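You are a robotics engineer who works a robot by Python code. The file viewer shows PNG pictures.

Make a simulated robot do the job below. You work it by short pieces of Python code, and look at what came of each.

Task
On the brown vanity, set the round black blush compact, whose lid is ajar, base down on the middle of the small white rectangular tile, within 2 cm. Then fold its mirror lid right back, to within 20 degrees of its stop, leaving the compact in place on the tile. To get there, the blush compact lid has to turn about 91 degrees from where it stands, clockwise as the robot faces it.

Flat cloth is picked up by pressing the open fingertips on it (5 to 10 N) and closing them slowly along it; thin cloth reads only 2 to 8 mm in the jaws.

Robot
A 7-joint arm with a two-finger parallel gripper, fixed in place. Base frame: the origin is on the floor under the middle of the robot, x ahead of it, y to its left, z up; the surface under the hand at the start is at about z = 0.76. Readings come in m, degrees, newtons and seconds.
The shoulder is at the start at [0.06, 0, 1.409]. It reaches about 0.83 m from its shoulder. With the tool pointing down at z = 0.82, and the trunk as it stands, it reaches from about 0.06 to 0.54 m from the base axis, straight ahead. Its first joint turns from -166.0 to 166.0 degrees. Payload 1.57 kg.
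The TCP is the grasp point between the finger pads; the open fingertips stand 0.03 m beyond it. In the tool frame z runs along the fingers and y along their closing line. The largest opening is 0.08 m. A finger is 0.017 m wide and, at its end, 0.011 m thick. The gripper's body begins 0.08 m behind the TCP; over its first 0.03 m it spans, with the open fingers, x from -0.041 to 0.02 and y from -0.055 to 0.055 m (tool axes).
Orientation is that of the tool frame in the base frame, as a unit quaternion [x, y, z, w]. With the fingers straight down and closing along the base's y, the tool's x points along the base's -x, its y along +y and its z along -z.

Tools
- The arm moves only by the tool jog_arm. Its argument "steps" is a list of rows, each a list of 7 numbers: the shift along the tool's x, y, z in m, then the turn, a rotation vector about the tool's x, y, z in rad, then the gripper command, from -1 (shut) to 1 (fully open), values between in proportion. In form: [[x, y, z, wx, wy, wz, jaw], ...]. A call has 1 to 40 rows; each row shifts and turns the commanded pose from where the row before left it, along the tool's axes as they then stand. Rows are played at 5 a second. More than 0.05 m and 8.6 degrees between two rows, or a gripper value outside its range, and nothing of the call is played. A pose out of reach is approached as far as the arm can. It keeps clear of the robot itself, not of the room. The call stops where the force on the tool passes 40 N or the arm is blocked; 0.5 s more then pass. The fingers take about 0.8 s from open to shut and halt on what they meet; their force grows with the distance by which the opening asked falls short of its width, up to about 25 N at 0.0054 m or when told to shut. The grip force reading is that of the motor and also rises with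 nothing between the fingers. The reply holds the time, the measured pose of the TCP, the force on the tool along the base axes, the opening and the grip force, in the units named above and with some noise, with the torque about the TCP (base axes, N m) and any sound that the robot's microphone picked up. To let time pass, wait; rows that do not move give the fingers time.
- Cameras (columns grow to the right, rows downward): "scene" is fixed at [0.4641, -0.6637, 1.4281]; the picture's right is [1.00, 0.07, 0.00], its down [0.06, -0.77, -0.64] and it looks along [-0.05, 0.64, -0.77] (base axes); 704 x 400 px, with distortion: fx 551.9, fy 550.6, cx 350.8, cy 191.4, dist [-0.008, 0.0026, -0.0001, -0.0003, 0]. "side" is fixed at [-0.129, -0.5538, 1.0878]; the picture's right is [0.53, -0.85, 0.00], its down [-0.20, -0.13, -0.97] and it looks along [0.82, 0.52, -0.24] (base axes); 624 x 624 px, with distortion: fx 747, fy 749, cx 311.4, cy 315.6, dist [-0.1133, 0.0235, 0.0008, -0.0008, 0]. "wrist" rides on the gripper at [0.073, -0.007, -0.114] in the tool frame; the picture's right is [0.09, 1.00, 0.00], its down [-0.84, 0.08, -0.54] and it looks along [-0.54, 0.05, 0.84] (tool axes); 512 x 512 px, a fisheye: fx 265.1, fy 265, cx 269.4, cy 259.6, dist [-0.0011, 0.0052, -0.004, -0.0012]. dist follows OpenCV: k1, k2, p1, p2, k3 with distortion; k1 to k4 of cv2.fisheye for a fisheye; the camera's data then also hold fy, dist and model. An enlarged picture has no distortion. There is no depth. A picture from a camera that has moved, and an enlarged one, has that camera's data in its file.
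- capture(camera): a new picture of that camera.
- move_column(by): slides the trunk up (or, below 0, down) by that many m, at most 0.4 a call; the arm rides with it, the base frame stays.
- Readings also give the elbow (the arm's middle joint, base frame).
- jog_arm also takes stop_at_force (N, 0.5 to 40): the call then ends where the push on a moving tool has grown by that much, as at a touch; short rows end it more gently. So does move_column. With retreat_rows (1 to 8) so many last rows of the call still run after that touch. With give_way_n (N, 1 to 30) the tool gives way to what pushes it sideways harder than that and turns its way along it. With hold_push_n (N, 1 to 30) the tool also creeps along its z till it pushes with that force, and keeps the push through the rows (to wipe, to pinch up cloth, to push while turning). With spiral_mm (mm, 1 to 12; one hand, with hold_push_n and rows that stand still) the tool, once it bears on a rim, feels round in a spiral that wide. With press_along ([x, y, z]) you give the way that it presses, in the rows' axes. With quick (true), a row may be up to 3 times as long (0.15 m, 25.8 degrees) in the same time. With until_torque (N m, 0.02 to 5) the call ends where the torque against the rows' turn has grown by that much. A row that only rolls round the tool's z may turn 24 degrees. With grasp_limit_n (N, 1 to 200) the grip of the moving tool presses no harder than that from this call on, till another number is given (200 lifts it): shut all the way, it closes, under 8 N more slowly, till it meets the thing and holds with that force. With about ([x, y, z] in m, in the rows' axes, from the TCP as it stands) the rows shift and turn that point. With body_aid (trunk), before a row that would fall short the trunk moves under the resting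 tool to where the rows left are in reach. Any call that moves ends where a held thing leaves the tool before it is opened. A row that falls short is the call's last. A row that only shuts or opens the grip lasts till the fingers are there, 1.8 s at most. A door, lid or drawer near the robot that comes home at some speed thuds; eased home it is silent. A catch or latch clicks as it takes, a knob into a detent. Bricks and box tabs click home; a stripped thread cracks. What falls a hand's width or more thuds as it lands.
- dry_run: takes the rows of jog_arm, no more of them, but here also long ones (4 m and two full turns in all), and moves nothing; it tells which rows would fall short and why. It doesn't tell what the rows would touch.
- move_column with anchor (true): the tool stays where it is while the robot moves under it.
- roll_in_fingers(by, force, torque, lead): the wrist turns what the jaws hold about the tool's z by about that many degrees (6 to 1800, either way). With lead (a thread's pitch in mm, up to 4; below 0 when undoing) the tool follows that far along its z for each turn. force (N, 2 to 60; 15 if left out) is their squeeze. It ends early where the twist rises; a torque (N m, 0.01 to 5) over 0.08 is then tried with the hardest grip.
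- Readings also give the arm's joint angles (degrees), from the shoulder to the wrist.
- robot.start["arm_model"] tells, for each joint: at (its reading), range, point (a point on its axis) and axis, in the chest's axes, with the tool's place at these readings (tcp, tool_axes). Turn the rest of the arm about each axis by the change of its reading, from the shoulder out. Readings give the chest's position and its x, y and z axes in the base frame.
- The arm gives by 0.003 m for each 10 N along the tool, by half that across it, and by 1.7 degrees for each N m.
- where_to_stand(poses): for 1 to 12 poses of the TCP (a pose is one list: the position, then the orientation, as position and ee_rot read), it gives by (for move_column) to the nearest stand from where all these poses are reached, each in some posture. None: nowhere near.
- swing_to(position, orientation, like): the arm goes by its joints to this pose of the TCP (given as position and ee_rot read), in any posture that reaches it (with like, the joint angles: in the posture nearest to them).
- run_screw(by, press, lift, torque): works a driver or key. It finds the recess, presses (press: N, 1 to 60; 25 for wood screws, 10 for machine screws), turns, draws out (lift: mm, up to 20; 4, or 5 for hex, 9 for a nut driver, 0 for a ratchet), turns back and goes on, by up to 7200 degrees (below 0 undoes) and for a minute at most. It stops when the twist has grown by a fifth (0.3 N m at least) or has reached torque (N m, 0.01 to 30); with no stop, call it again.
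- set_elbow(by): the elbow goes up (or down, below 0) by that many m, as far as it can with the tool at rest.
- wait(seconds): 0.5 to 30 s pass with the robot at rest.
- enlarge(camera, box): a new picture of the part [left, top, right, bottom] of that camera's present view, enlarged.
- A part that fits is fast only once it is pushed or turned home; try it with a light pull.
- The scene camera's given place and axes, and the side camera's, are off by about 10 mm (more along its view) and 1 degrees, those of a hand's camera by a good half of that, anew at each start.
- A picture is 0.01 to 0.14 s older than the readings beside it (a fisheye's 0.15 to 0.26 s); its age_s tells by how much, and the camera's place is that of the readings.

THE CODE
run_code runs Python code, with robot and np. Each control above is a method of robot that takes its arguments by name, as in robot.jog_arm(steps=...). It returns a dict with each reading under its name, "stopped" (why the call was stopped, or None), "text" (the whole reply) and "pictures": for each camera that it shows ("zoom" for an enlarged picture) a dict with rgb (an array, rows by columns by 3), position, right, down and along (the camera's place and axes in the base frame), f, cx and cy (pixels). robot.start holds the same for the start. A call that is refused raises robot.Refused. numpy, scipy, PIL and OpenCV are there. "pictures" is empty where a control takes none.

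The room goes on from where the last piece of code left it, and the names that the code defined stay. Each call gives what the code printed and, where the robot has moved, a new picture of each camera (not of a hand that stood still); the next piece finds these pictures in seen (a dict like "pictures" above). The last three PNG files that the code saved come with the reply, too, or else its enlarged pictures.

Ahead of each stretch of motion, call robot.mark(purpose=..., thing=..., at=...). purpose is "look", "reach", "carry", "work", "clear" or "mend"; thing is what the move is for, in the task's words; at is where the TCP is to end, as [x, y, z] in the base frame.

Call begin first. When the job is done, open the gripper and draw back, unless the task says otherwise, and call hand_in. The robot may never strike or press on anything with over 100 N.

Request:
begin()

```text
The code runs in /workdir/runs/start0.
time_s: 0.0
position: [0.4285, 0.0193, 0.9834]
ee_rot: [0.0, 1.0, 0.0, 0.0]
wrist_force: [0.5, -0.4, -0.4]
wrist_torque: [0.03, 0.03, 0.0]
opening: 0.0797
grip_force: 0.1
joint angles: [-6.0, 9.9, 3.4, 103.1, -0.6, -113.0, 2.4]
elbow: [0.141, 0.0073, 1.1202]
trunk travel left (down, up): [-0.784, 0.206]
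chest position: [-0.0005, 0.0009, 1.4092]
chest axes: [[1.0, 0.0, 0.0], [0.0, 1.0, 0.0], [0.0, 0.0, 1.0]]
at 0 s; pictures: scene, wrist, side
```

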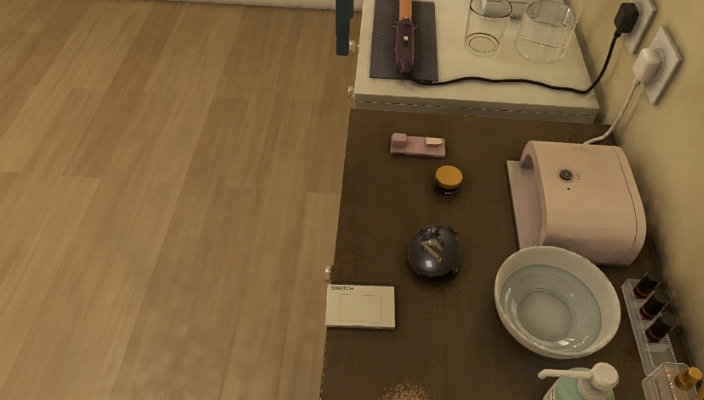

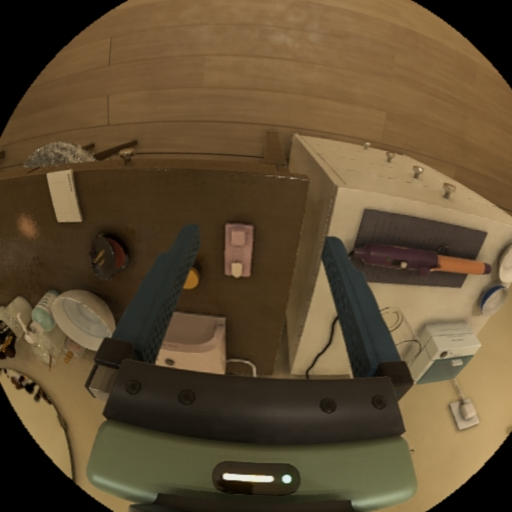

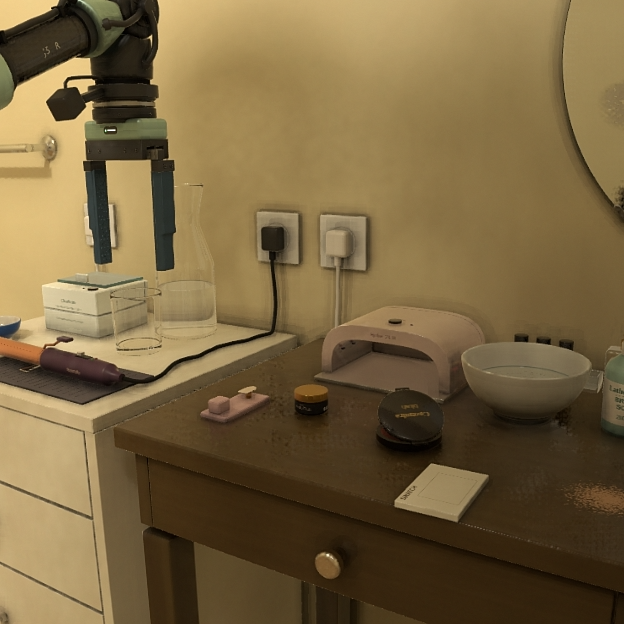

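```python
print(robot.start.keys())
for k,v in robot.start.items():
    if k not in('pictures',): print(k, v)
for c,p in robot.start['pictures'].items():
    print(c,{k:(v if k!='rgb' else v.shape) for k,v in p.items()})
r1=robot.enlarge(camera='scene',box=[390,205,480,295])
r2=robot.enlarge(camera='side',box=[360,370,460,470])
r3=robot.enlarge(camera='wrist',box=[70,215,150,295])
for r in (r1,r2,r3):
    print(r['text']); print({k:(v if k!='rgb' else v.shape) for k,v in r['pictures']['zoom'].items()})
```

```text
dict_keys(['stopped', 'text', 'time_s', 'position', 'ee_rot', 'wrist_force', 'wrist_torque', 'opening', 'grip_force', 'joint angles', 'elbow', 'trunk travel left (down, up)', 'chest position', 'chest axes', 'pictures', 'arm_model'])
stopped None
text time_s: 0.0
position: [0.4285, 0.0193, 0.9834]
ee_rot: [0.0, 1.0, 0.0, 0.0]
wrist_force: [0.5, -0.4, -0.4]
wrist_torque: [0.03, 0.03, 0.0]
opening: 0.0797
grip_force: 0.1
joint angles: [-6.0, 9.9, 3.4, 103.1, -0.6, -113.0, 2.4]
elbow: [0.141, 0.0073, 1.1202]
trunk travel left (down, up): [-0.784, 0.206]
chest position: [-0.0005, 0.0009, 1.4092]
chest axes: [[1.0, 0.0, 0.0], [0.0, 1.0, 0.0], [0.0, 0.0, 1.0]]
time_s 0.0
position [0.4285, 0.0193, 0.9834]
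ee_rot [0.0, 1.0, 0.0, 0.0]
wrist_force [0.5, -0.4, -0.4]
wrist_torque [0.03, 0.03, 0.0]
opening 0.0797
grip_force 0.1
joint angles [-6.0, 9.9, 3.4, 103.1, -0.6, -113.0, 2.4]
elbow [0.141, 0.0073, 1.1202]
trunk travel left (down, up) [-0.784, 0.206]
chest position [-0.0005, 0.0009, 1.4092]
chest axes [[1.0, 0.0, 0.0], [0.0, 1.0, 0.0], [0.0, 0.0, 1.0]]
arm_model {'at': [-6.03, 9.89, 3.43, 103.15, -0.64, -113.02, 2.4], 'range': [[-164.0, 164.0], [-66.0, 124.0], [-147.0, 147.0], [2.0, 147.0], [-164.0, 164.0], [-115.0, 115.0], [-172.0, 172.0]], 'point': [[0.06, 0.0, 0.09], [0.06, 0.0, 0.0], [0.0754, 0.0016, -0.0887], [0.141, 0.0067, -0.2904], [0.2411, 0.0113, -0.2807], [0.4287, 0.0191, -0.2009], [0.4287, 0.0191, -0.2709]], 'axis': [[0.0, 0.0, -1.0], [0.105, -0.9945, 0.0], [0.1708, 0.018, -0.9851], [0.0462, -0.9989, -0.0103], [0.9196, 0.0385, 0.391], [0.0418, -0.9991, -0.0001], [0.0, 0.0001, -1.0]], 'slides': [False, False, False, False, False, False, False], 'tcp': [0.4287, 0.0191, -0.4259], 'tool_axes': [[-1.0, 0.0001, 0.0], [0.0001, 1.0, 0.0001], [0.0, 0.0001, -1.0]]}
scene {'position': array([ 0.4641, -0.6637,  1.4281]), 'right': array([0.9973, 0.0728, 0.    ]), 'down': array([ 0.0559, -0.766 , -0.6404]), 'along': array([-0.0466,  0.6387, -0.7681]), 'f': 551.9, 'cx': 350.8, 'cy': 191.4, 'fy': 550.6, 'dist': array([-0.008 ,  0.0026, -0.0001, -0.0003,  0.    ]), 'model': 'radial', 'age_s': 0.037, 'rgb': (400, 704, 3)}
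wrist {'position': array([0.3565, 0.0111, 1.0982]), 'right': array([-0.0921,  0.9958, -0.0021]), 'down': array([0.8363, 0.0786, 0.5425]), 'along': array([ 0.5404,  0.0482, -0.84  ]), 'f': 265.1, 'cx': 269.4, 'cy': 259.6, 'fy': 265.0, 'dist': array([-0.0011,  0.0052, -0.004 , -0.0012]), 'model': 'fisheye', 'age_s': 0.228, 'rgb': (512, 512, 3)}
side {'position': array([-0.129 , -0.5538,  1.0878]), 'right': array([ 0.5346, -0.8451,  0.    ]), 'down': array([-0.2013, -0.1273, -0.9712]), 'along': array([ 0.8208,  0.5192, -0.2382]), 'f': 747.0, 'cx': 311.4, 'cy': 315.6, 'fy': 749.0, 'dist': array([-0.1133,  0.0235,  0.0008, -0.0008,  0.    ]), 'model': 'radial', 'age_s': 0.017, 'rgb': (624, 624, 3)}
4.39 times; it has an f, cx and cy of its own
{'position': array([ 0.4641, -0.6637,  1.4281]), 'right': array([0.9973, 0.0728, 0.    ]), 'down': array([ 0.0559, -0.766 , -0.6404]), 'along': array([-0.0466,  0.6387, -0.7681]), 'f': 2424.6, 'cx': -18.3, 'cy': -59.9, 'age_s': 0.037, 'rgb': (397, 704, 3)}
6.16 times; it has an f, cx and cy of its own
{'position': array([-0.129 , -0.5538,  1.0878]), 'right': array([ 0.5346, -0.8451,  0.    ]), 'down': array([-0.2013, -0.1273, -0.9712]), 'along': array([ 0.8208,  0.5192, -0.2382]), 'f': 4598.2, 'cx': -299.6, 'cy': -333.4, 'age_s': 0.017, 'rgb': (624, 624, 3)}
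4.16 times; it has an f, cx and cy of its own
{'position': array([0.3565, 0.0111, 1.0982]), 'right': array([-0.0921,  0.9958, -0.0021]), 'down': array([0.8363, 0.0786, 0.5425]), 'along': array([ 0.5404,  0.0482, -0.84  ]), 'f': 1103.9, 'cx': 1045.5, 'cy': 280.5, 'age_s': 0.228, 'rgb': (512, 512, 3)}
at 0 s; pictures: 002_zoom.png, 003_zoom.png, 004_zoom.png
```

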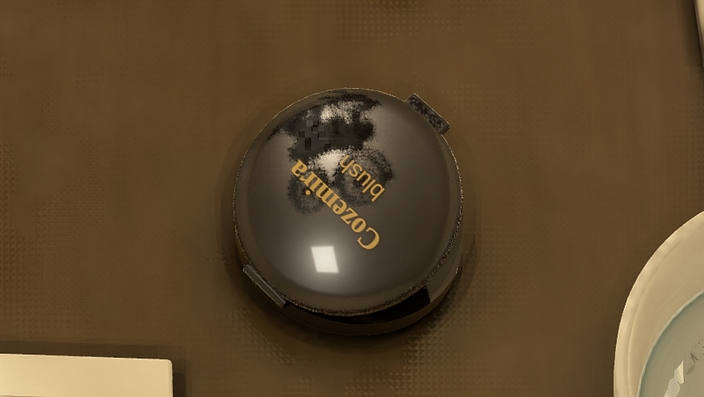

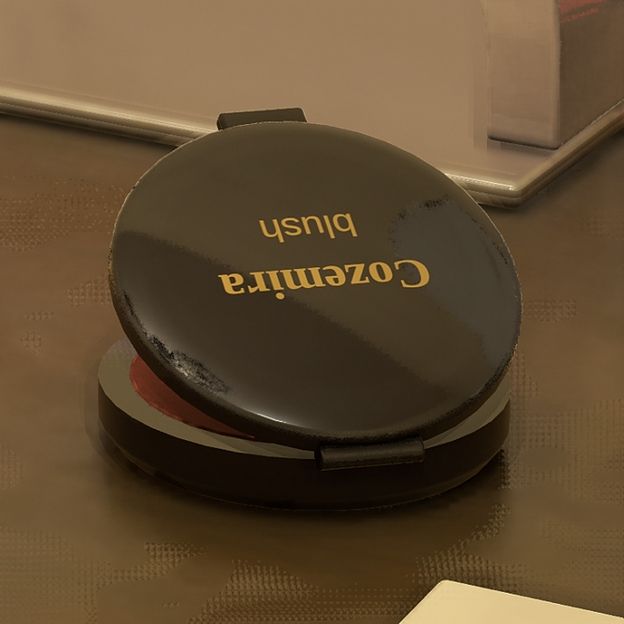

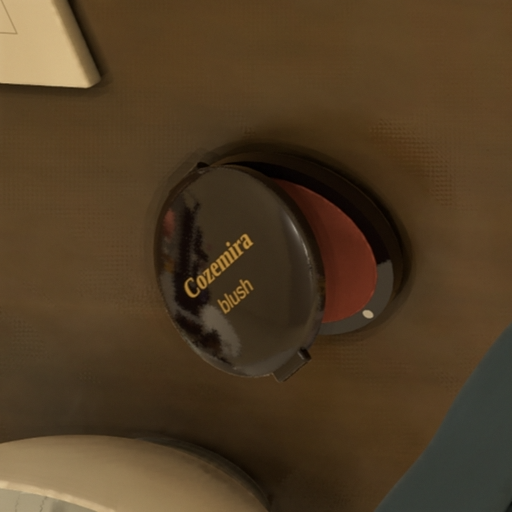

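```python
import cv2
from PIL import Image
from scipy.spatial.transform import Rotation as Rot
Z={'scene':r1['pictures']['zoom'],'side':r2['pictures']['zoom'],'wrist':r3['pictures']['zoom']}
def ray(p,u,v):
    f=p['f']; fy=p.get('fy',f)
    if 'dist' in p and p.get('dist') is not None:
        K=np.array([[f,0,p['cx']],[0,fy,p['cy']],[0,0,1.]])
        pt=np.array([[[u,v]]],float)
        if p.get('model')=='fisheye':
            x,y=cv2.fisheye.undistortPoints(pt,K,np.array(p['dist'],float))[0,0]
        else:
            x,y=cv2.undistortPoints(pt,K,np.array(p['dist'],float))[0,0]
    else:
        x=(u-p['cx'])/f; y=(v-p['cy'])/fy
    d=x*np.array(p['right'])+y*np.array(p['down'])+np.array(p['along'])
    return np.array(p['position'],float), d/np.linalg.norm(d)
def onz(p,u,v,z):
    o,d=ray(p,u,v); return o+d*(z-o[2])/d[2]
def tri(obs):
    A=np.zeros((3,3));b=np.zeros(3);R=[]
    for p,u,v in obs:
        o,d=ray(p,u,v);M=np.eye(3)-np.outer(d,d);A+=M;b+=M@o;R.append((o,M))
    x=np.linalg.solve(A,b)
    return x,[round(float(np.linalg.norm(M@(x-o))),4) for o,M in R]
def proj(p,X):
    X=np.atleast_2d(X)-np.array(p['position'])
    c=np.stack([X@np.array(p['right']),X@np.array(p['down']),X@np.array(p['along'])],1)
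    f=p['f']; fy=p.get('fy',f)
    K=np.array([[f,0,p['cx']],[0,fy,p['cy']],[0,0,1.]])
    if p.get('dist') is not None:
        if p.get('model')=='fisheye':
            return cv2.fisheye.projectPoints(c[None],np.zeros(3),np.zeros(3),K,np.array(p['dist'],float))[0][0]
        return cv2.projectPoints(c,np.zeros(3),np.zeros(3),K,np.array(p['dist'],float))[0][:,0]
    return np.stack([c[:,0]/c[:,2]*f+p['cx'],c[:,1]/c[:,2]*fy+p['cy']],1)
np.set_printoptions(precision=4,suppress=True)
print('tab',tri([(Z['scene'],431,111),(Z['side'],261,112),(Z['wrist'],295,369)]))
print('hinge',tri([(Z['scene'],264,286),(Z['side'],371,454)]))
a=robot.enlarge(camera='scene',box=[310,265,410,345])['pictures']['zoom']
b=robot.enlarge(camera='side',box=[385,440,500,540])['pictures']['zoom']
c=robot.enlarge(camera='wrist',box=[25,150,115,240])['pictures']['zoom']
T={'scene':a,'side':b,'wrist':c}
```

```text
tab (array([ 0.583 , -0.2136,  0.8157]), [0.0118, 0.0078, 0.0112])
hinge (array([ 0.5225, -0.2673,  0.7852]), [0.005, 0.005])
at 0 s; pictures: 005_zoom.png, 006_zoom.png, 007_zoom.png
```

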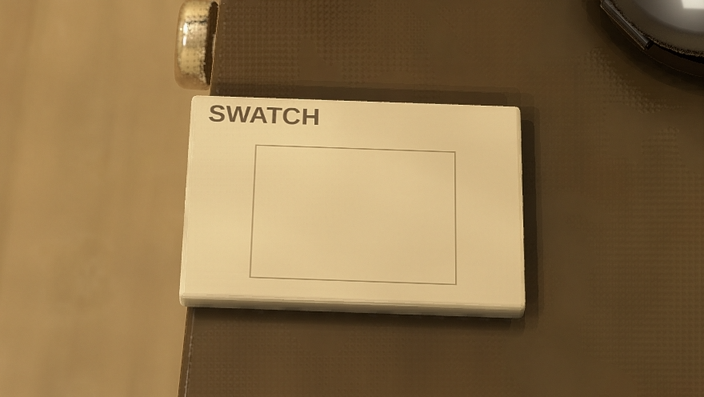

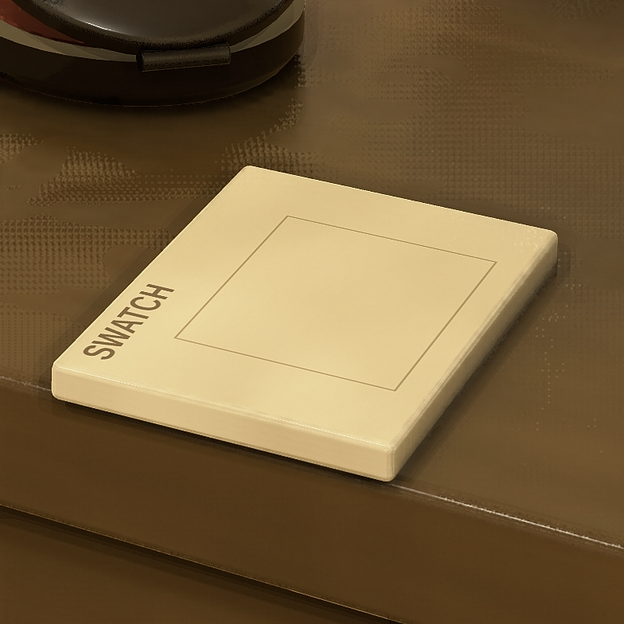

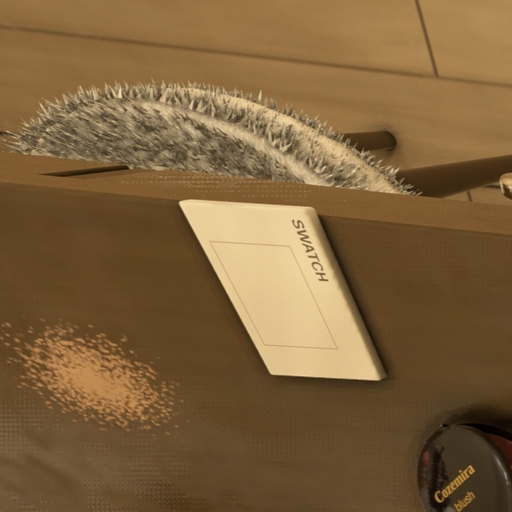

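```python
a=robot.enlarge(camera='scene',box=[380,120,480,205])['pictures']['zoom']
b=robot.enlarge(camera='side',box=[190,330,340,480])['pictures']['zoom']
c=robot.enlarge(camera='wrist',box=[170,205,275,310])['pictures']['zoom']
P={'scene':a,'side':b,'wrist':c}
```

```text
at 0 s; pictures: 008_zoom.png, 009_zoom.png, 010_zoom.png
```

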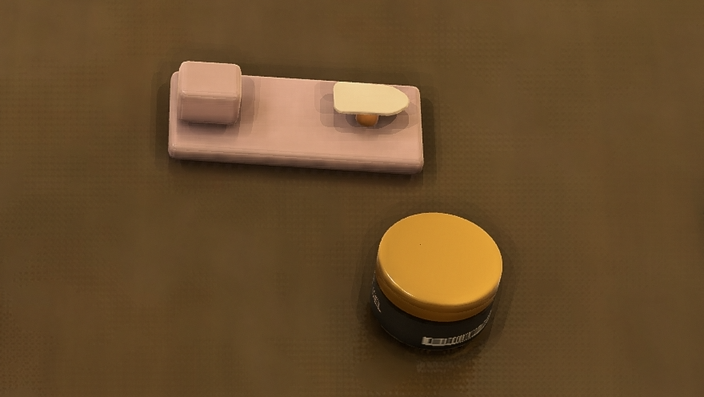

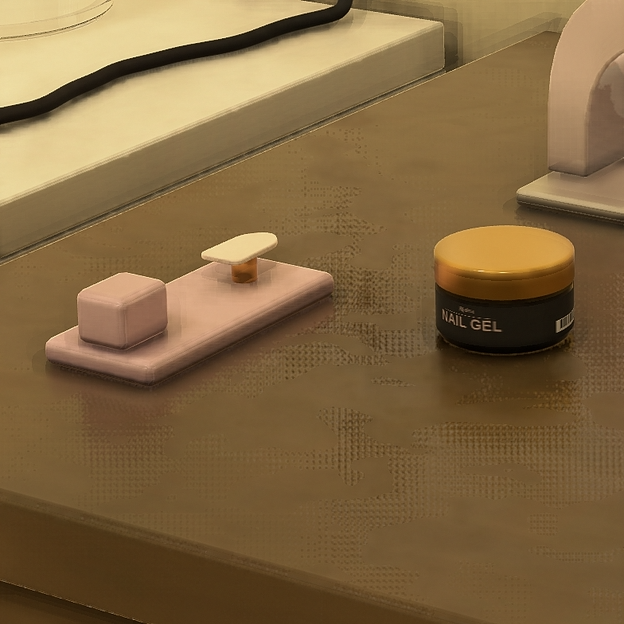

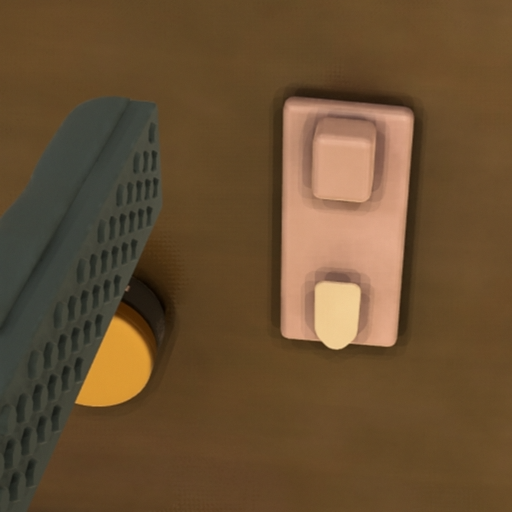

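```python
a=robot.enlarge(camera='scene',box=[300,0,420,120])['pictures']['zoom']
b=robot.enlarge(camera='side',box=[60,140,200,280])['pictures']['zoom']
c=robot.enlarge(camera='side',box=[30,0,230,200])['pictures']['zoom']
F={'scene':a,'side':b,'side2':c}
```

```text
at 0 s; pictures: 011_zoom.png, 012_zoom.png, 013_zoom.png
```

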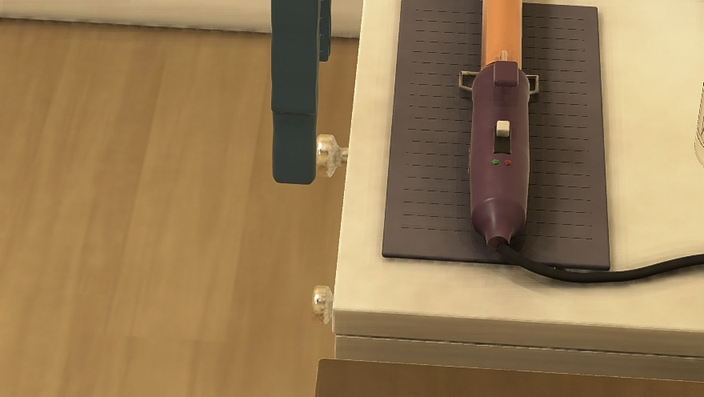

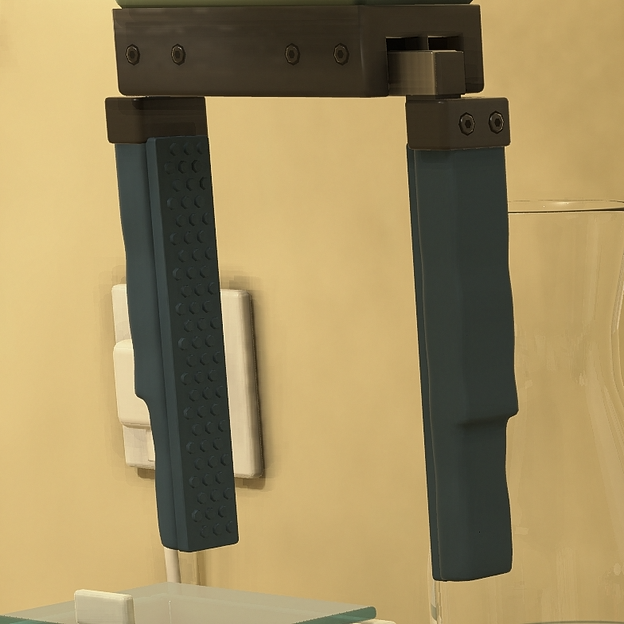

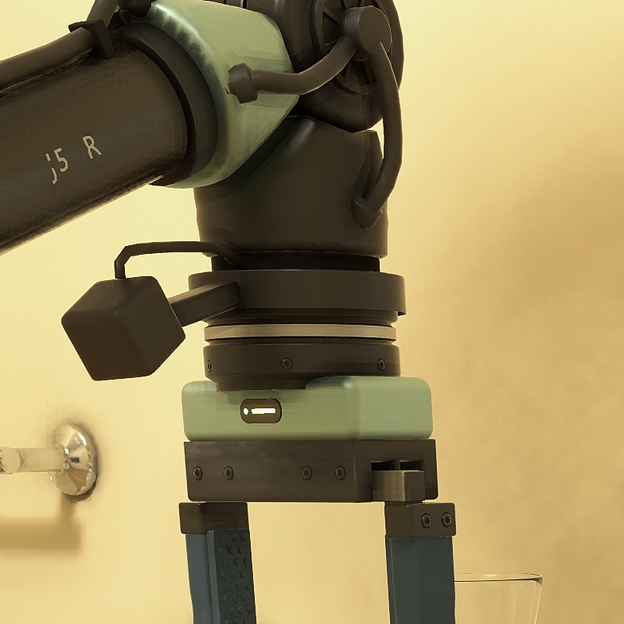

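```python
from scipy.optimize import least_squares
def corr(p,name,cp):
    # returns corrected camera dict; cp[name]=(dt(3),rotvec(3)) in camera's own axes
    q=dict(p); d=cp[name]
    R=np.stack([p['right'],p['down'],p['along']],1).astype(float)
    q['position']=np.array(p['position'])+R@d[:3]
    R2=R@Rot.from_rotvec(d[3:]).as_matrix()
    q['right'],q['down'],q['along']=R2[:,0],R2[:,1],R2[:,2]
    return q
pts={
 't1':[('scene',T['scene'],256,145),('side',T['side'],175,338),('wrist',T['wrist'],290,246)],
 't2':[('scene',T['scene'],456,152),('side',T['side'],287,216),('wrist',T['wrist'],337,349)],
 't3':[('scene',T['scene'],456,285),('side',T['side'],497,262),('wrist',T['wrist'],265,345)],
 't4':[('scene',T['scene'],250,277),('side',T['side'],396,390),('wrist',T['wrist'],210,241)],
 'n1':[('scene',P['scene'],335,84),('side',P['side'],202,255),('wrist',P['wrist'],359,283)],
 'n2':[('scene',P['scene'],335,111),('side',P['side'],233,262),('wrist',P['wrist'],317,282)],
 'jar':[('scene',P['scene'],439,260),('side',P['side'],505,248)],
 'cube':[('scene',P['scene'],210,78),('side',P['side'],122,290),('wrist',P['wrist'],343,167)],
 'tab':[('scene',Z['scene'],431,111),('side',Z['side'],261,112),('wrist',Z['wrist'],295,369)],
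 'hinge':[('scene',Z['scene'],264,286),('side',Z['side'],371,454)],
}
known=[('side',F['side'],187,551,[0.420,0.0592,0.9534]),('side',F['side'],238,543,[0.437,0.0592,0.9534]),
 ('side',F['side'],434,579,[0.420,-0.0206,0.9534]),('side',F['side'],512,573,[0.437,-0.0306,0.9534]),
 ('scene',F['scene'],274,183,[0.420,-0.0306,0.9534]),('scene',F['scene'],314,184,[0.437,-0.0306,0.9534]),
 ('wrist',P['wrist'],157,103,[0.420,-0.0206,0.9534]),('wrist',P['wrist'],162,205,[0.437,-0.0206,0.9534])]
for n,p,u,v,X in known: print(n,(u,v),proj(p,np.array(X)))
names=['scene','side','wrist']
def solve(pts,known,extra=None):
    keys=list(pts)
    x0=np.concatenate([np.zeros(18)]+[tri([(p,u,v) for n,p,u,v in pts[k]])[0] for k in keys])
    def res(x):
        cp={n:x[6*i:6*i+6] for i,n in enumerate(names)}
        r=[]
        for n in names:
            s=0.6 if n=='wrist' else 1
            r+=list(cp[n][:3]/(np.array([.006,.006,.010])*s))+list(cp[n][3:]/(np.radians(0.7)*s))
        X={k:x[18+3*i:21+3*i] for i,k in enumerate(keys)}
        for k in keys:
            for n,p,u,v in pts[k]:
                r+=list((proj(corr(p,n,cp),X[k])[0]-[u,v])/(2.0 if k[0]=='t' and k!='tab' else 4))
        for n,p,u,v,Xk in known:
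            r+=list((proj(corr(p,n,cp),np.array(Xk))[0]-[u,v])/(6 if n!='wrist' else 12))
        zs=[X[k][2] for k in ('t1','t2','t3','t4')]
        r+=list((np.array(zs)-np.mean(zs))/0.0003)
        return np.array(r)
    s=least_squares(res,x0,x_scale=0.01)
    cp={n:s.x[6*i:6*i+6] for i,n in enumerate(names)}
    X={k:s.x[18+3*i:21+3*i] for i,k in enumerate(keys)}
    return cp,X,s
CP,X,s=solve(pts,known)
print(CP); print(X); print(s.cost, np.round(s.fun,1))
```

```text
side (187, 551) [[201.7109 540.9212]]
side (238, 543) [[253.1968 531.3717]]
side (434, 579) [[438.9089 571.3327]]
side (512, 573) [[520.1993 564.6244]]
scene (274, 183) [[326.4735 199.995 ]]
scene (314, 184) [[366.5064 201.7937]]
wrist (157, 103) [[193.5991  46.431 ]]
wrist (162, 205) [[198.3663 164.318 ]]
{'scene': array([ 0.008 ,  0.0017,  0.0025, -0.0066,  0.0193, -0.0053]), 'side': array([-0.003 ,  0.0014,  0.0078,  0.0021,  0.0037,  0.0138]), 'wrist': array([ 0.0064, -0.0046, -0.0081,  0.0019, -0.001 , -0.0001])}
{'t1': array([ 0.4471, -0.3003,  0.7658]), 't2': array([ 0.5011, -0.2985,  0.7657]), 't3': array([ 0.5025, -0.3375,  0.7657]), 't4': array([ 0.4486, -0.3393,  0.7658]), 'n1': array([ 0.567 , -0.0051,  0.7768]), 'n2': array([ 0.5666, -0.018 ,  0.7771]), 'jar': array([ 0.5987, -0.0924,  0.7847]), 'cube': array([ 0.5223, -0.0109,  0.7814]), 'tab': array([ 0.5951, -0.214 ,  0.8091]), 'hinge': array([ 0.5466, -0.258 ,  0.7708])}
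9.272839948047267 [ 1.3  0.3  0.3 -0.5  1.6 -0.4 -0.5  0.2  0.8  0.2  0.3  1.1  1.8 -1.3
 -1.4  0.3 -0.1 -0.   0.2 -0.1  0.   0.1 -0.1 -0.2 -0.4  0.   0.2 -0.3
  0.4 -0.   0.  -0.  -0.1 -0.1 -0.2 -0.   0.3  0.1 -0.2  0.3 -0.1  0.1
 -0.1  0.1 -0.2  0.1 -0.1  0.3 -0.1 -0.3  0.6 -0.1  0.3 -0.3 -0.  -0.1
  0.1  0.   0.   0.4 -0.2 -0.2  0.1 -0.   0.1 -0.  -0.3  0.3 -0.4  0.5
  0.   0.1 -0.  -0.   0.4  0.2  0.5 -0.2 -0.7  0.  -0.  -0.3  0.1 -0.2
  0.1 -0.   0.4 -0.7  0.5 -0.1  0.  -0.1 -0.1  0.2]
at 0 s; pictures: none, as the robot has not moved
```

```python
Zc={n:corr(Z[n],n,CP) for n in names}
for n in names:
    im=Image.fromarray(Z[n]['rgb']); 
    a=np.asarray(im).astype(float)/255
    a=np.clip(a**0.55*1.15,0,1)
    im=Image.fromarray((a*255).astype(np.uint8)).resize((im.width*2,im.height*2),Image.LANCZOS)
    im.save(f'b_{n}.png')
```

```text
at 0 s; pictures: b_scene.png, b_side.png, b_wrist.png
```

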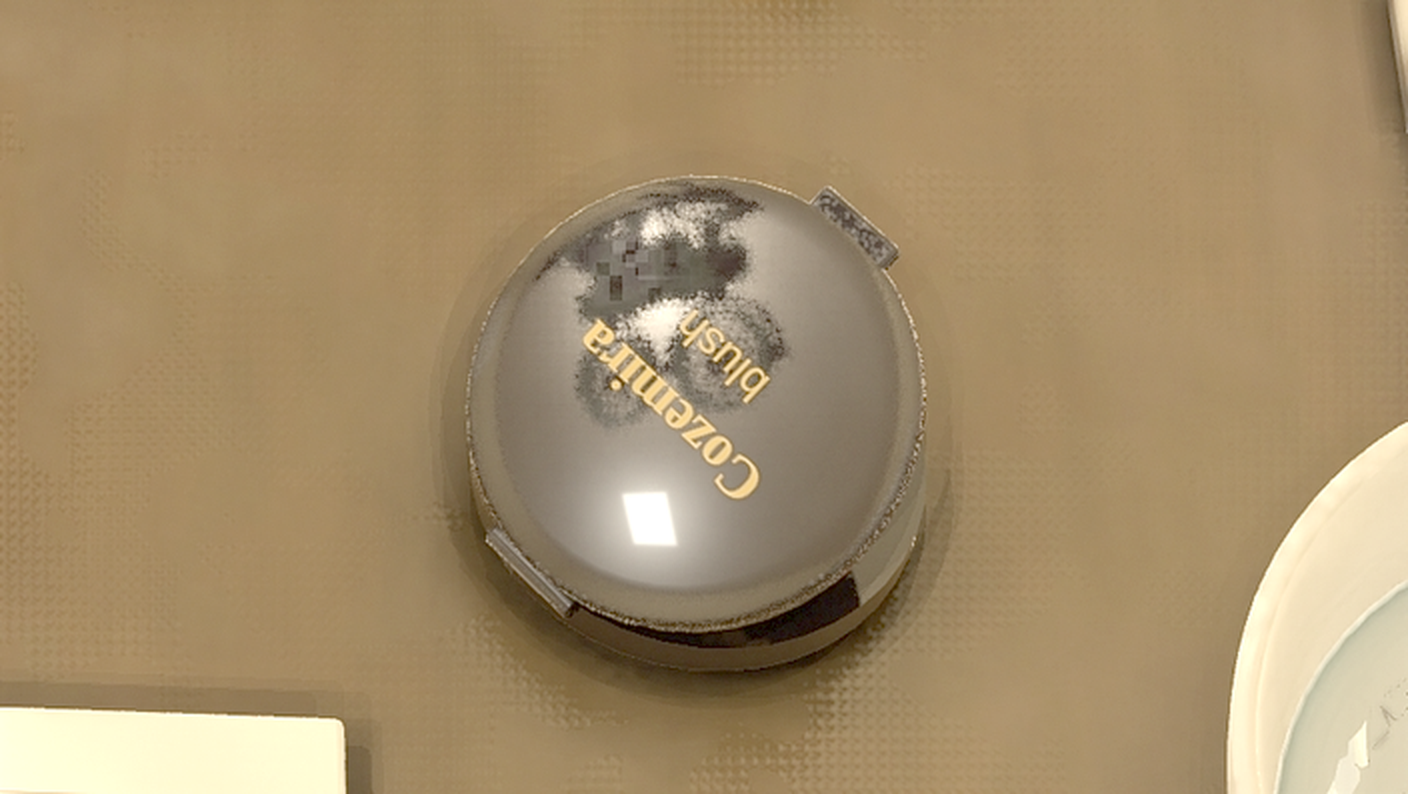

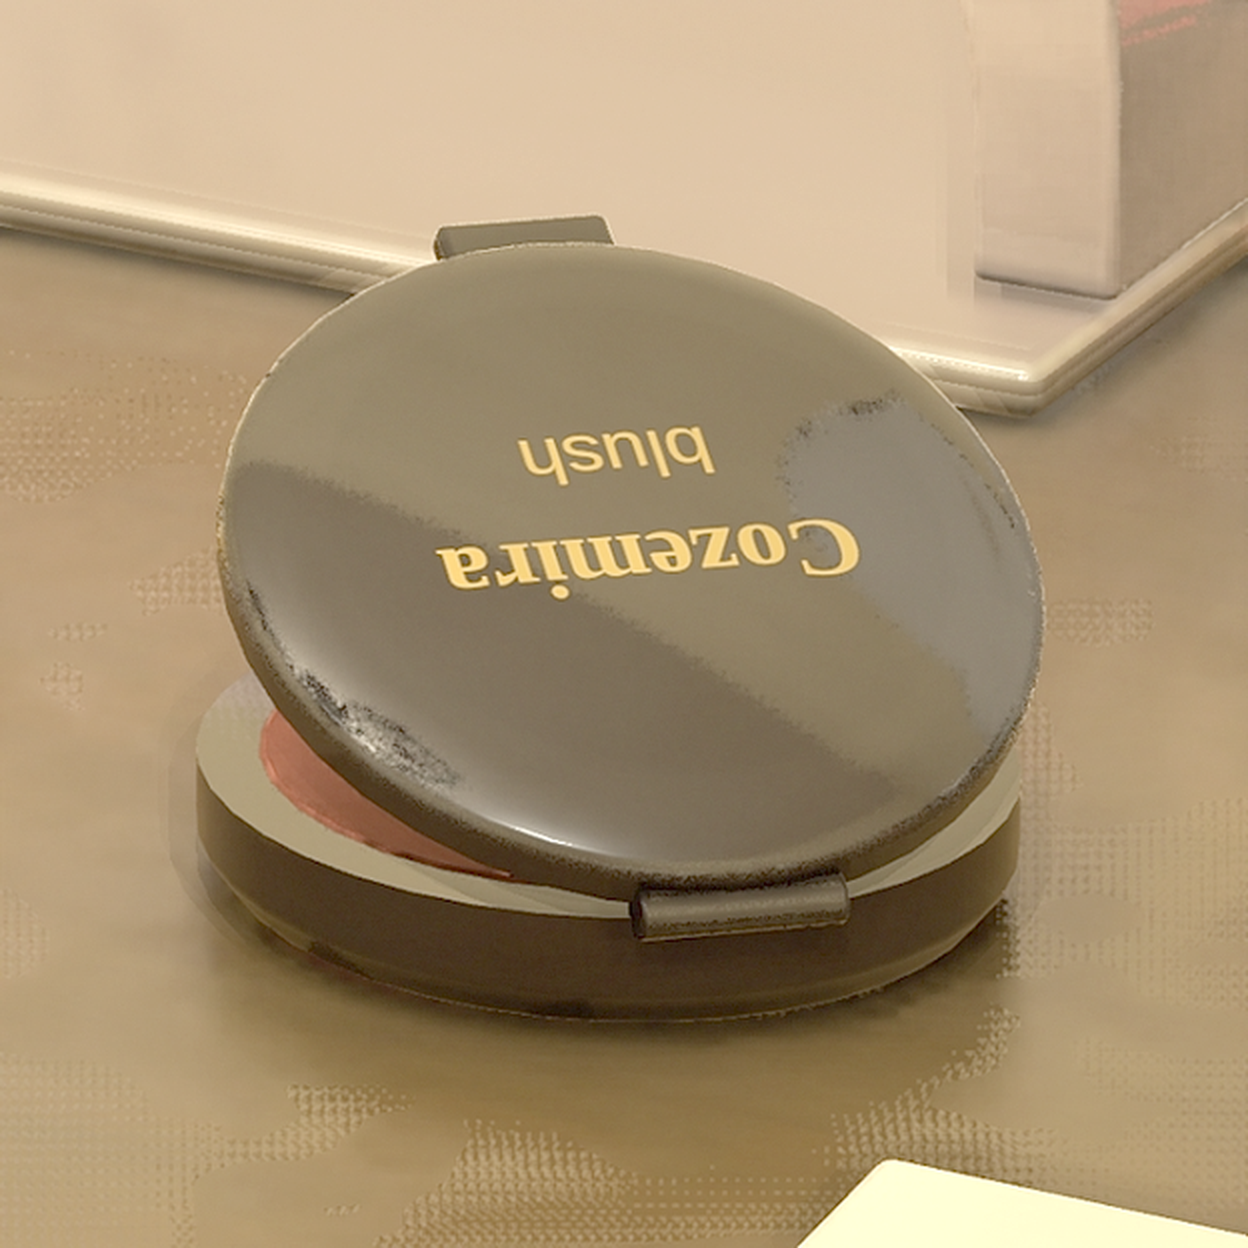

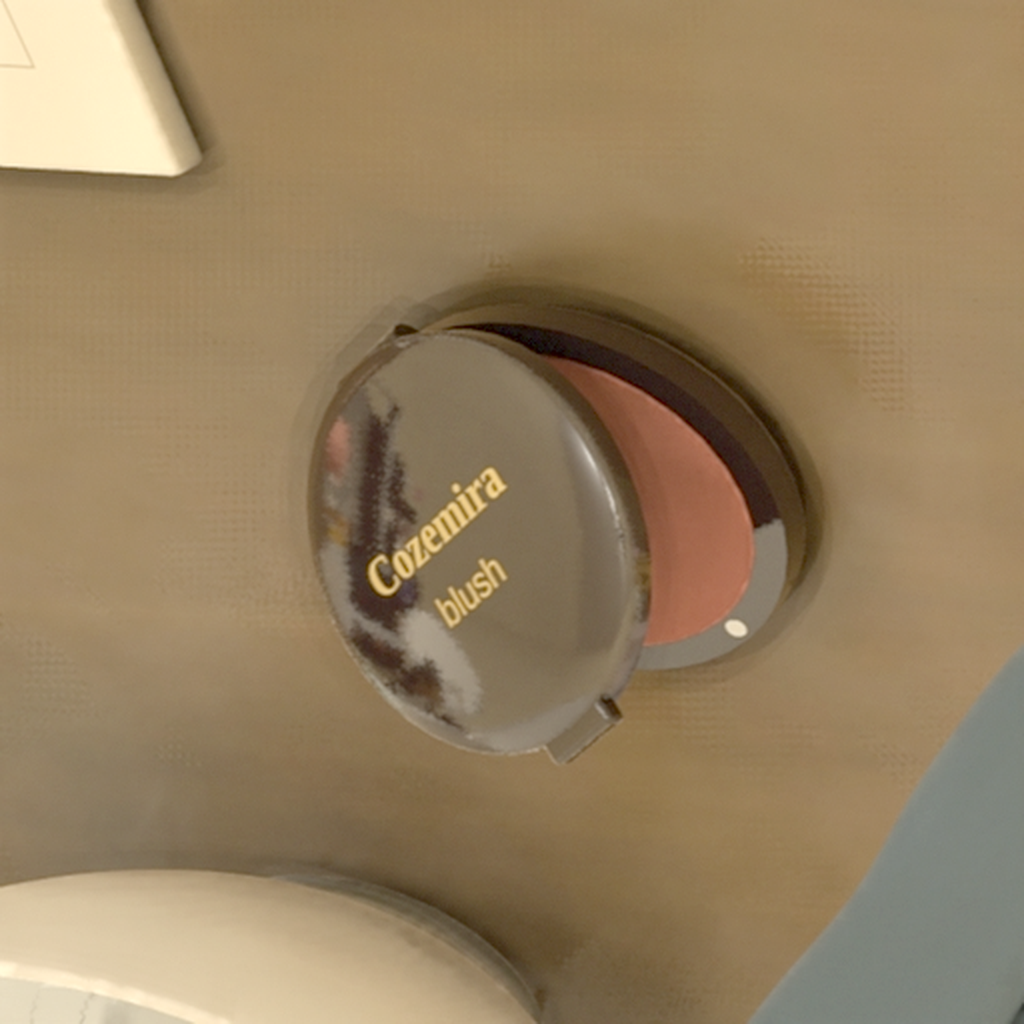

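```python
def circ(c,R,e1,e2,n=720):
    t=np.linspace(0,2*np.pi,n); return c+R*(np.outer(np.cos(t),e1)+np.outer(np.sin(t),e2))
def dcurve(uv,pts):
    out=[]
    for p in pts:
        a=uv[:-1];b=uv[1:];d=b-a
        t=np.clip(((p-a)*d).sum(1)/(d*d).sum(1),0,1)
        q=a+d*t[:,None];i=np.argmin(((q-p)**2).sum(1))
        n=np.array([d[i,1],-d[i,0]]);n/=np.linalg.norm(n)
        out.append((p-q[i])@n)
    return np.array(out)
base_top={'side':[(197,757),(215,802),(280,848),(400,888),(560,914),(900,884),(980,840),(1019,790),(215,703)],
          'scene':[(700,647),(790,638),(860,603),(900,560),(924,490)],
          'wrist':[(500,322),(600,341),(700,400),(765,480),(787,560),(760,630),(700,662),(650,669)]}
lid={'side':[(218,530),(240,420),(330,312),(560,241),(780,287),(950,395),(1043,610),(1010,750),(900,850),(560,888),(400,825),(270,700)],
     'scene':[(467,410),(510,275),(600,200),(710,176),(800,198),(905,305),(926,410),(890,530),(800,610),(690,633),(600,614)],
     'wrist':[(310,500),(330,400),(450,332),(560,372),(630,480),(650,580),(630,680),(500,753),(400,710),(340,630)]}
def model(x):
    cx,cy,zt,R,yaw,ang,Rl,rh,off=x
    u=np.array([np.cos(yaw),np.sin(yaw),0]);w=np.array([-np.sin(yaw),np.cos(yaw),0]);k=np.array([0,0,1.])
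    c=np.array([cx,cy,zt]);h=c-u*rh
    ul=u*np.cos(ang)+k*np.sin(ang);nl=-u*np.sin(ang)+k*np.cos(ang)
    return c,u,w,h,ul,nl,h+ul*rh+nl*off
def res(x):
    c,u,w,h,ul,nl,cl=model(x);r=[]
    for n in names:
        r+=list(dcurve(proj(Zc[n],circ(c,x[3],u,w)),np.array(base_top[n])/2-0.25))
        r+=list(0.5*dcurve(proj(Zc[n],circ(cl,x[6],ul,w)),np.array(lid[n])/2-0.25))
    r+=list(proj(Zc['side'],h)[0]-[371,454])+list(proj(Zc['scene'],h)[0]-[264,286])
    return np.array(r)
s=least_squares(res,[0.572,-0.234,0.771,0.034,np.radians(42),np.radians(30),0.034,0.035,0.002],x_scale=[.01]*4+[.2,.2,.01,.01,.01])
print(s.x,np.degrees(s.x[4:6]),np.round(s.fun,1))
M0=s.x
c,u,w,h,ul,nl,cl=model(M0);print(c,h,cl)
# base bottom
for z in (0.757,0.758,0.759,0.760,0.761):
    for Rb in (M0[3],M0[3]-0.002):
        print(z,round(Rb,4),np.round(dcurve(proj(Zc['side'],circ(np.array([c[0],c[1],z]),Rb,u,w)),np.array([(620,1021),(400,990),(850,993)])/2),1),np.round(dcurve(proj(Zc['scene'],circ(np.array([c[0],c[1],z]),Rb,u,w)),np.array([(720,670),(860,622)])/2),1))
Tc={n:corr(T[n],n,CP) for n in names}
print([onz(Tc['scene'],*p,0.7657) for p in [(191,97),(521,107),(525,309),(180,296)]])
o=onz(Tc['side'],391,448,0.7657);print(o,[ (z,proj(Tc['side'],[o[0],o[1],z])) for z in (0.760,0.759,0.758)])
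```

```text
[ 0.5741 -0.2327  0.7698  0.0361  0.7426  0.5089  0.0368  0.0365  0.0025] [42.549  29.1565] [ 0.4  0.9  0.9  0.6  0.   1.5  0.5  0.4  0.1  0.  -0.1 -0.6 -1.5 -0.9
  0.8  1.5  0.3 -2.7 -2.   0.1  0.2 -1.3  0.3 -0.7  1.9  1.9  1.6  0.2
 -1.8 -1.4 -2.1  1.6  1.6  1.6 -0.8 -2.  -0.7  0.4 -0.5 -0.4  0.5  0.4
 -0.1  1.   0.9 -1.  -1.   2.3 -0.7 -1.4 -2.  -2.   0.8 -0.5 -1.1 -2.
  3.7  1.6  0.7]
[ 0.5741 -0.2327  0.7698] [ 0.5472 -0.2574  0.7698] [ 0.5698 -0.2367  0.7897]
0.757 0.0361 [18.1 18.1 19.7] [9.9 4.7]
0.757 0.0341 [13.2 12.6 13.7] [ 4.3 -1.6]
0.758 0.0361 [12.7 12.8 14.5] [8.3 3.9]
0.758 0.0341 [7.8 7.4 8.5] [ 2.7 -2.4]
0.759 0.0361 [7.2 7.6 9.3] [6.7 3.1]
0.759 0.0341 [2.3 2.2 3.4] [ 1.1 -3.1]
0.76 0.0361 [1.7 2.3 4.1] [5.1 2.3]
0.76 0.0341 [-3.2 -3.1 -1.8] [-0.5 -4. ]
0.761 0.0361 [-3.8 -3.  -1.2] [3.5 1.5]
0.761 0.0341 [-8.6 -8.3 -7. ] [-2.1 -4.8]
[array([ 0.4281, -0.2869,  0.7657]), array([ 0.5187, -0.2833,  0.7657]), array([ 0.5206, -0.343 ,  0.7657]), array([ 0.4307, -0.3459,  0.7657])]
[ 0.4303 -0.3455  0.7657] [(0.76, array([[389.8192, 480.012 ]])), (0.759, array([[389.6079, 485.6198]])), (0.758, array([[389.3967, 491.2235]]))]
at 0 s; pictures: none, as the robot has not moved
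```

```python
def Rtool(xyaw_deg,tilt_deg=0):
    # tool x heading xyaw (when upright); tilt>0 leans tool z toward that heading
    a=np.radians(xyaw_deg);t=np.radians(tilt_deg)
    hx=np.array([np.cos(a),np.sin(a),0]);k=np.array([0,0,1.])
    z=-k*np.cos(t)+hx*np.sin(t); x=hx*np.cos(t)+k*np.sin(t)
    return np.stack([x,np.cross(z,x),z],1)
def pose(p,R): return list(map(float,p))+list(map(float,Rot.from_matrix(R).as_quat()))
AM=robot.start['arm_model']
def fk(q,chest=np.array([-0.0005,0.0009,1.4092]),allp=False):
    Rm=np.eye(3);t=np.zeros(3);P_=[]
    for i in range(7):
        ax=np.array(AM['axis'][i]);ax/=np.linalg.norm(ax);pt=np.array(AM['point'][i])
        P_.append(Rm@pt+t+chest)
        Ri=Rot.from_rotvec(ax*np.radians(q[i]-AM['at'][i])).as_matrix()
        t=Rm@(pt-Ri@pt)+t;Rm=Rm@Ri
    p=Rm@np.array(AM['tcp'])+t+chest;R=Rm@np.array(AM['tool_axes']).T
    return (p,R,P_) if allp else (p,R)
lo=np.array(AM['range'])[:,0];hi=np.array(AM['range'])[:,1]
def ik(p,R,q0,dz):
    ch=np.array([-0.0005,0.0009,1.4092+dz])
    def f(q):
        pp,RR=fk(q,ch)
        return np.concatenate([(pp-p)*1000,Rot.from_matrix(RR@R.T).as_rotvec()*300,(q-q0)*0.003,[q[2]*0.005]])
    s=least_squares(f,np.clip(q0,lo+.1,hi-.1),bounds=(lo,hi))
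    return s.x,np.linalg.norm(s.fun[:6])
key=[('pre',[0.573,-0.234,0.86],Rtool(222.5)),('grasp',[0.573,-0.234,0.792],Rtool(222.5)),('lift',[0.56,-0.25,0.83],Rtool(230)),
('place',[0.475,-0.319,0.798],Rtool(270)),('up',[0.475,-0.30,0.86],Rtool(270,10)),('hook',[0.475,-0.275,0.83],Rtool(270,45)),('top',[0.475,-0.335,0.87],Rtool(270,45)),('end',[0.475,-0.385,0.85],Rtool(270,45))]
for dz in (-0.2,-0.23,-0.26,-0.3):
    q=np.array(AM['at']);print(dz)
    for n,p,R in key:
        q,e=ik(np.array(p),R,q,dz);print('  ',n,np.round(q),round(e,1))
print(robot.where_to_stand(poses=[pose(p,R) for n,p,R in key])['text'])
```

```text
-0.2
   pre [  25.   55.   -1.   45.    1. -100.  -67.] 0.0
   grasp [ 25.  57.  -1.  29.   0. -85. -67.] 0.0
   lift [ 27.  53.  -1.  43.   1. -96. -76.] 0.0
   place [  39.   42.   -3.   57.    2.  -99. -127.] 0.0
   up [  34.   37.   -3.   77.   -7. -108. -124.] 0.0
   hook [  20.   21.   -6.   85.  -41.  -91. -111.] 0.0
   top [  24.   26.   -2.   84.  -40.  -89. -120.] 0.0
   end [  29.   30.   -0.   75.  -39.  -81. -121.] 0.0
-0.23
   pre [  25.   56.   -2.   48.    1. -105.  -67.] 0.0
   grasp [ 25.  55.  -1.  38.   1. -93. -67.] 0.0
   lift [  27.   54.   -1.   48.    1. -101.  -76.] 0.0
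   place [  39.   43.   -3.   61.    2. -104. -126.] 0.0
   up [  34.   39.   -3.   79.   -7. -113. -125.] 0.0
   hook [  21.   22.   -7.   89.  -41.  -95. -114.] 0.0
   top [  24.   28.   -2.   87.  -40.  -93. -123.] 0.0
   end [  29.   31.   -0.   78.  -39.  -85. -124.] 0.0
-0.26
   pre [  25.   58.   -2.   51.    2. -109.  -66.] 0.0
   grasp [ 25.  55.  -1.  43.   1. -99. -67.] 0.0
   lift [  27.   55.   -1.   51.    1. -106.  -76.] 0.0
   place [  40.   44.   -3.   65.    3. -109. -126.] 0.0
   up [  22.   43.   16.   81.  -21. -115. -135.] 0.0
   hook [  15.   24.    1.   92.  -44.  -97. -119.] 0.0
   top [  22.   30.    1.   90.  -41.  -96. -127.] 0.0
   end [  28.   33.    1.   82.  -39.  -89. -127.] 0.0
-0.3
   pre [  26.   61.   -2.   52.    2. -114.  -66.] 0.0
   grasp [  25.   57.   -1.   48.    1. -105.  -67.] 0.0
   lift [  27.   58.   -1.   54.    1. -111.  -76.] 0.0
   place [  40.   47.   -4.   68.    3. -115. -126.] 0.0
   up [  10.   51.   35.   82.  -39. -115. -146.] 0.0
   hook [   9.   27.    9.   96.  -47. -100. -126.] 0.0
   top [  20.   34.    4.   93.  -43. -100. -132.] 0.0
   end [  27.   36.    2.   85.  -40.  -93. -131.] 0.0
by: -0.3
at 0 s; pictures: scene, wrist, side
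```

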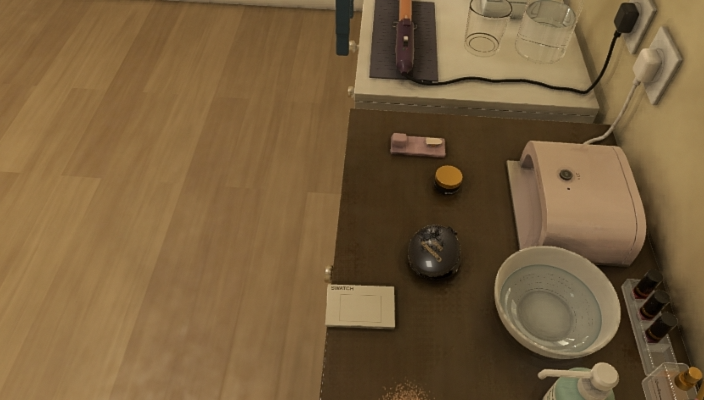

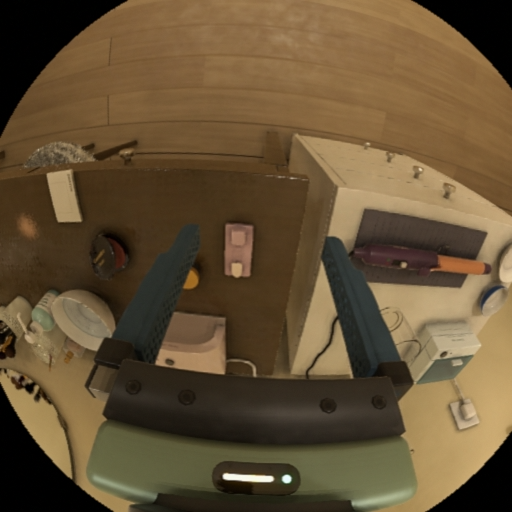

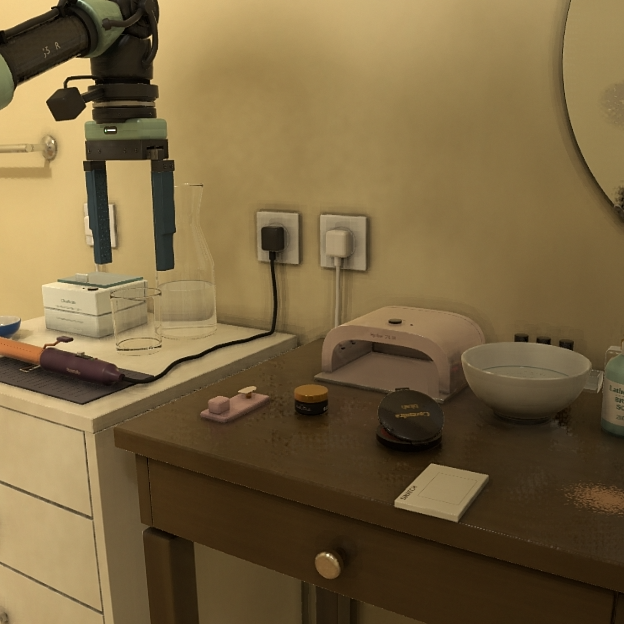

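```python
from scipy.spatial.transform import Slerp
def rows_from(p0,R0,poses,jaws):
    rows=[];p=np.array(p0,float);R=R0
    for i,(p1,R1) in enumerate(poses):
        j=jaws[i] if hasattr(jaws,'__len__') else jaws
        rows.append([float(v) for v in list(R.T@(np.array(p1)-p))+list(Rot.from_matrix(R.T@R1).as_rotvec())+[j]])
        p=np.array(p1,float);R=R1
    return rows
def ease(n):
    t=np.arange(1,n+1)/n; return 0.5*t+0.5*(3*t*t-2*t**3)
def line(p0,R0,p1,R1,n):
    sl=Slerp([0,1],Rot.from_matrix([R0,R1]))
    return [(np.array(p0)+(np.array(p1)-np.array(p0))*t,sl(min(t,1)).as_matrix()) for t in ease(n)]
def cur(r): return np.array(r['position']),Rot.from_quat(r['ee_rot']).as_matrix()
p0,R0=cur(robot.start)
Sc=corr(robot.start['pictures']['scene'],'scene',CP);Sd=corr(robot.start['pictures']['side'],'side',CP)
print('bowl',tri([(Sc,557,298),(Sd,526,358)]), onz(Sc,495,295,0.83))
for z in (0.99,1.005,1.02,1.04):
    rows=rows_from(p0,R0,line(p0,R0,[0.573,-0.234,z],Rtool(222.5),10),1)
    print(z,robot.dry_run(steps=rows)['text'])
```

```text
bowl (array([ 0.713 , -0.3193,  0.828 ]), [0.0007, 0.0007]) [ 0.6369 -0.3227  0.83  ]
0.99 every row is in reach
1.005 every row is in reach
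1.02 every row is in reach
1.04 every row is in reach
at 0 s; pictures: scene, wrist, side
```

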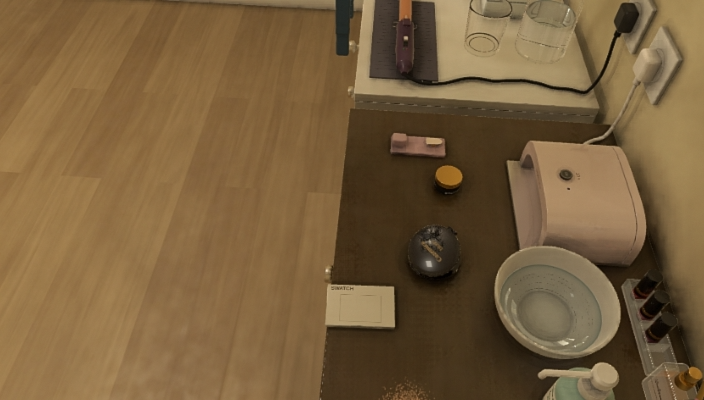

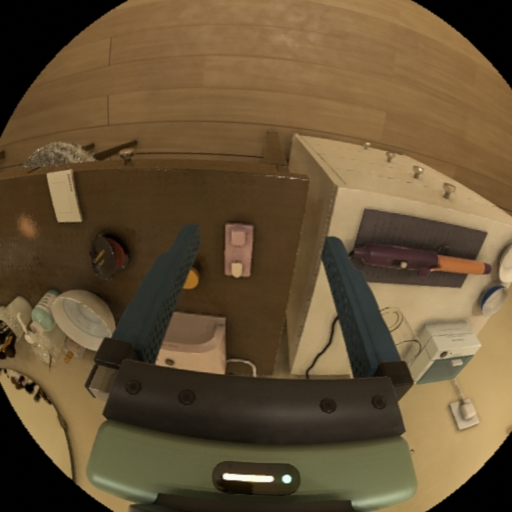

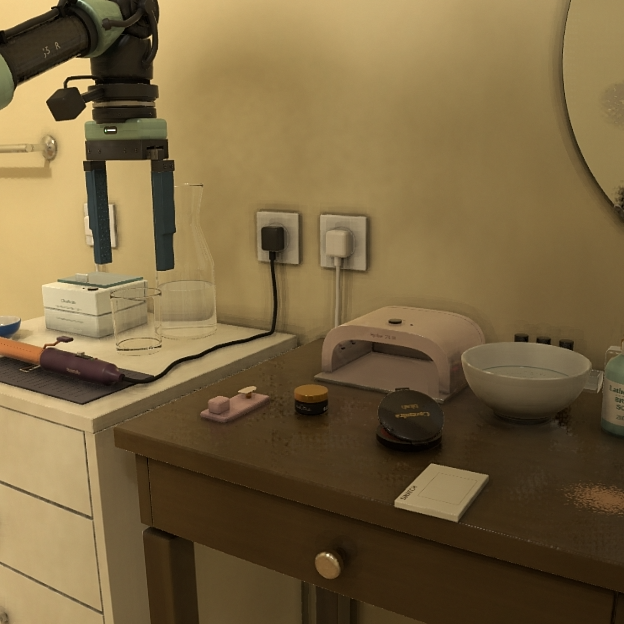

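```python
robot.mark(purpose='reach',thing='blush compact',at=[0.573,-0.234,0.792])
rows=rows_from(p0,R0,line(p0,R0,[0.573,-0.234,1.06],Rtool(222.5),11),1)
r=robot.jog_arm(steps=rows);print(r['text'])
W1=r['pictures']
pA,RA=cur(r)
if r['stopped'] is None and np.linalg.norm(pA-[0.573,-0.234,1.06])<0.01:
    r=robot.move_column(by=-0.21);print(r['text'])
```

```text
time_s: 2.7
position: [0.5714, -0.2368, 1.0596]
ee_rot: [-0.361, 0.932, 0.002, 0.002]
wrist_force: [-0.3, -0.2, -0.3]
wrist_torque: [0.02, -0.04, 0.02]
opening: 0.0797
grip_force: 0.0
joint angles: [24.3, 55.1, 1.7, 44.8, -1.0, -100.0, -67.8]
elbow: [0.3002, -0.1098, 1.2631]
joints allow a turn about the tool's z of: [250.0, -110.0]
trunk travel left (down, up): [-0.784, 0.206]
chest position: [-0.0006, 0.0009, 1.4092]
chest axes: [[1.0, 0.0, 0.0001], [0.0, 1.0, 0.0], [-0.0001, 0.0, 1.0]]
time_s: 5.9
position: [0.571, -0.2361, 0.8513]
ee_rot: [-0.363, 0.932, -0.002, 0.0]
wrist_force: [-0.7, 0.2, 0.3]
wrist_torque: [0.02, 0.02, 0.0]
opening: 0.0797
grip_force: 0.0
joint angles: [23.9, 54.8, 2.0, 45.2, -1.7, -99.9, -67.8]
elbow: [0.2974, -0.1096, 1.0546]
trunk travel left (down, up): [-0.574, 0.416]
chest position: [-0.0004, -0.0004, 1.2017]
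chest axes: [[1.0, 0.0, 0.0001], [0.0, 1.0, 0.0], [-0.0001, 0.0, 1.0]]
at 6 s; pictures: scene, wrist, side
```

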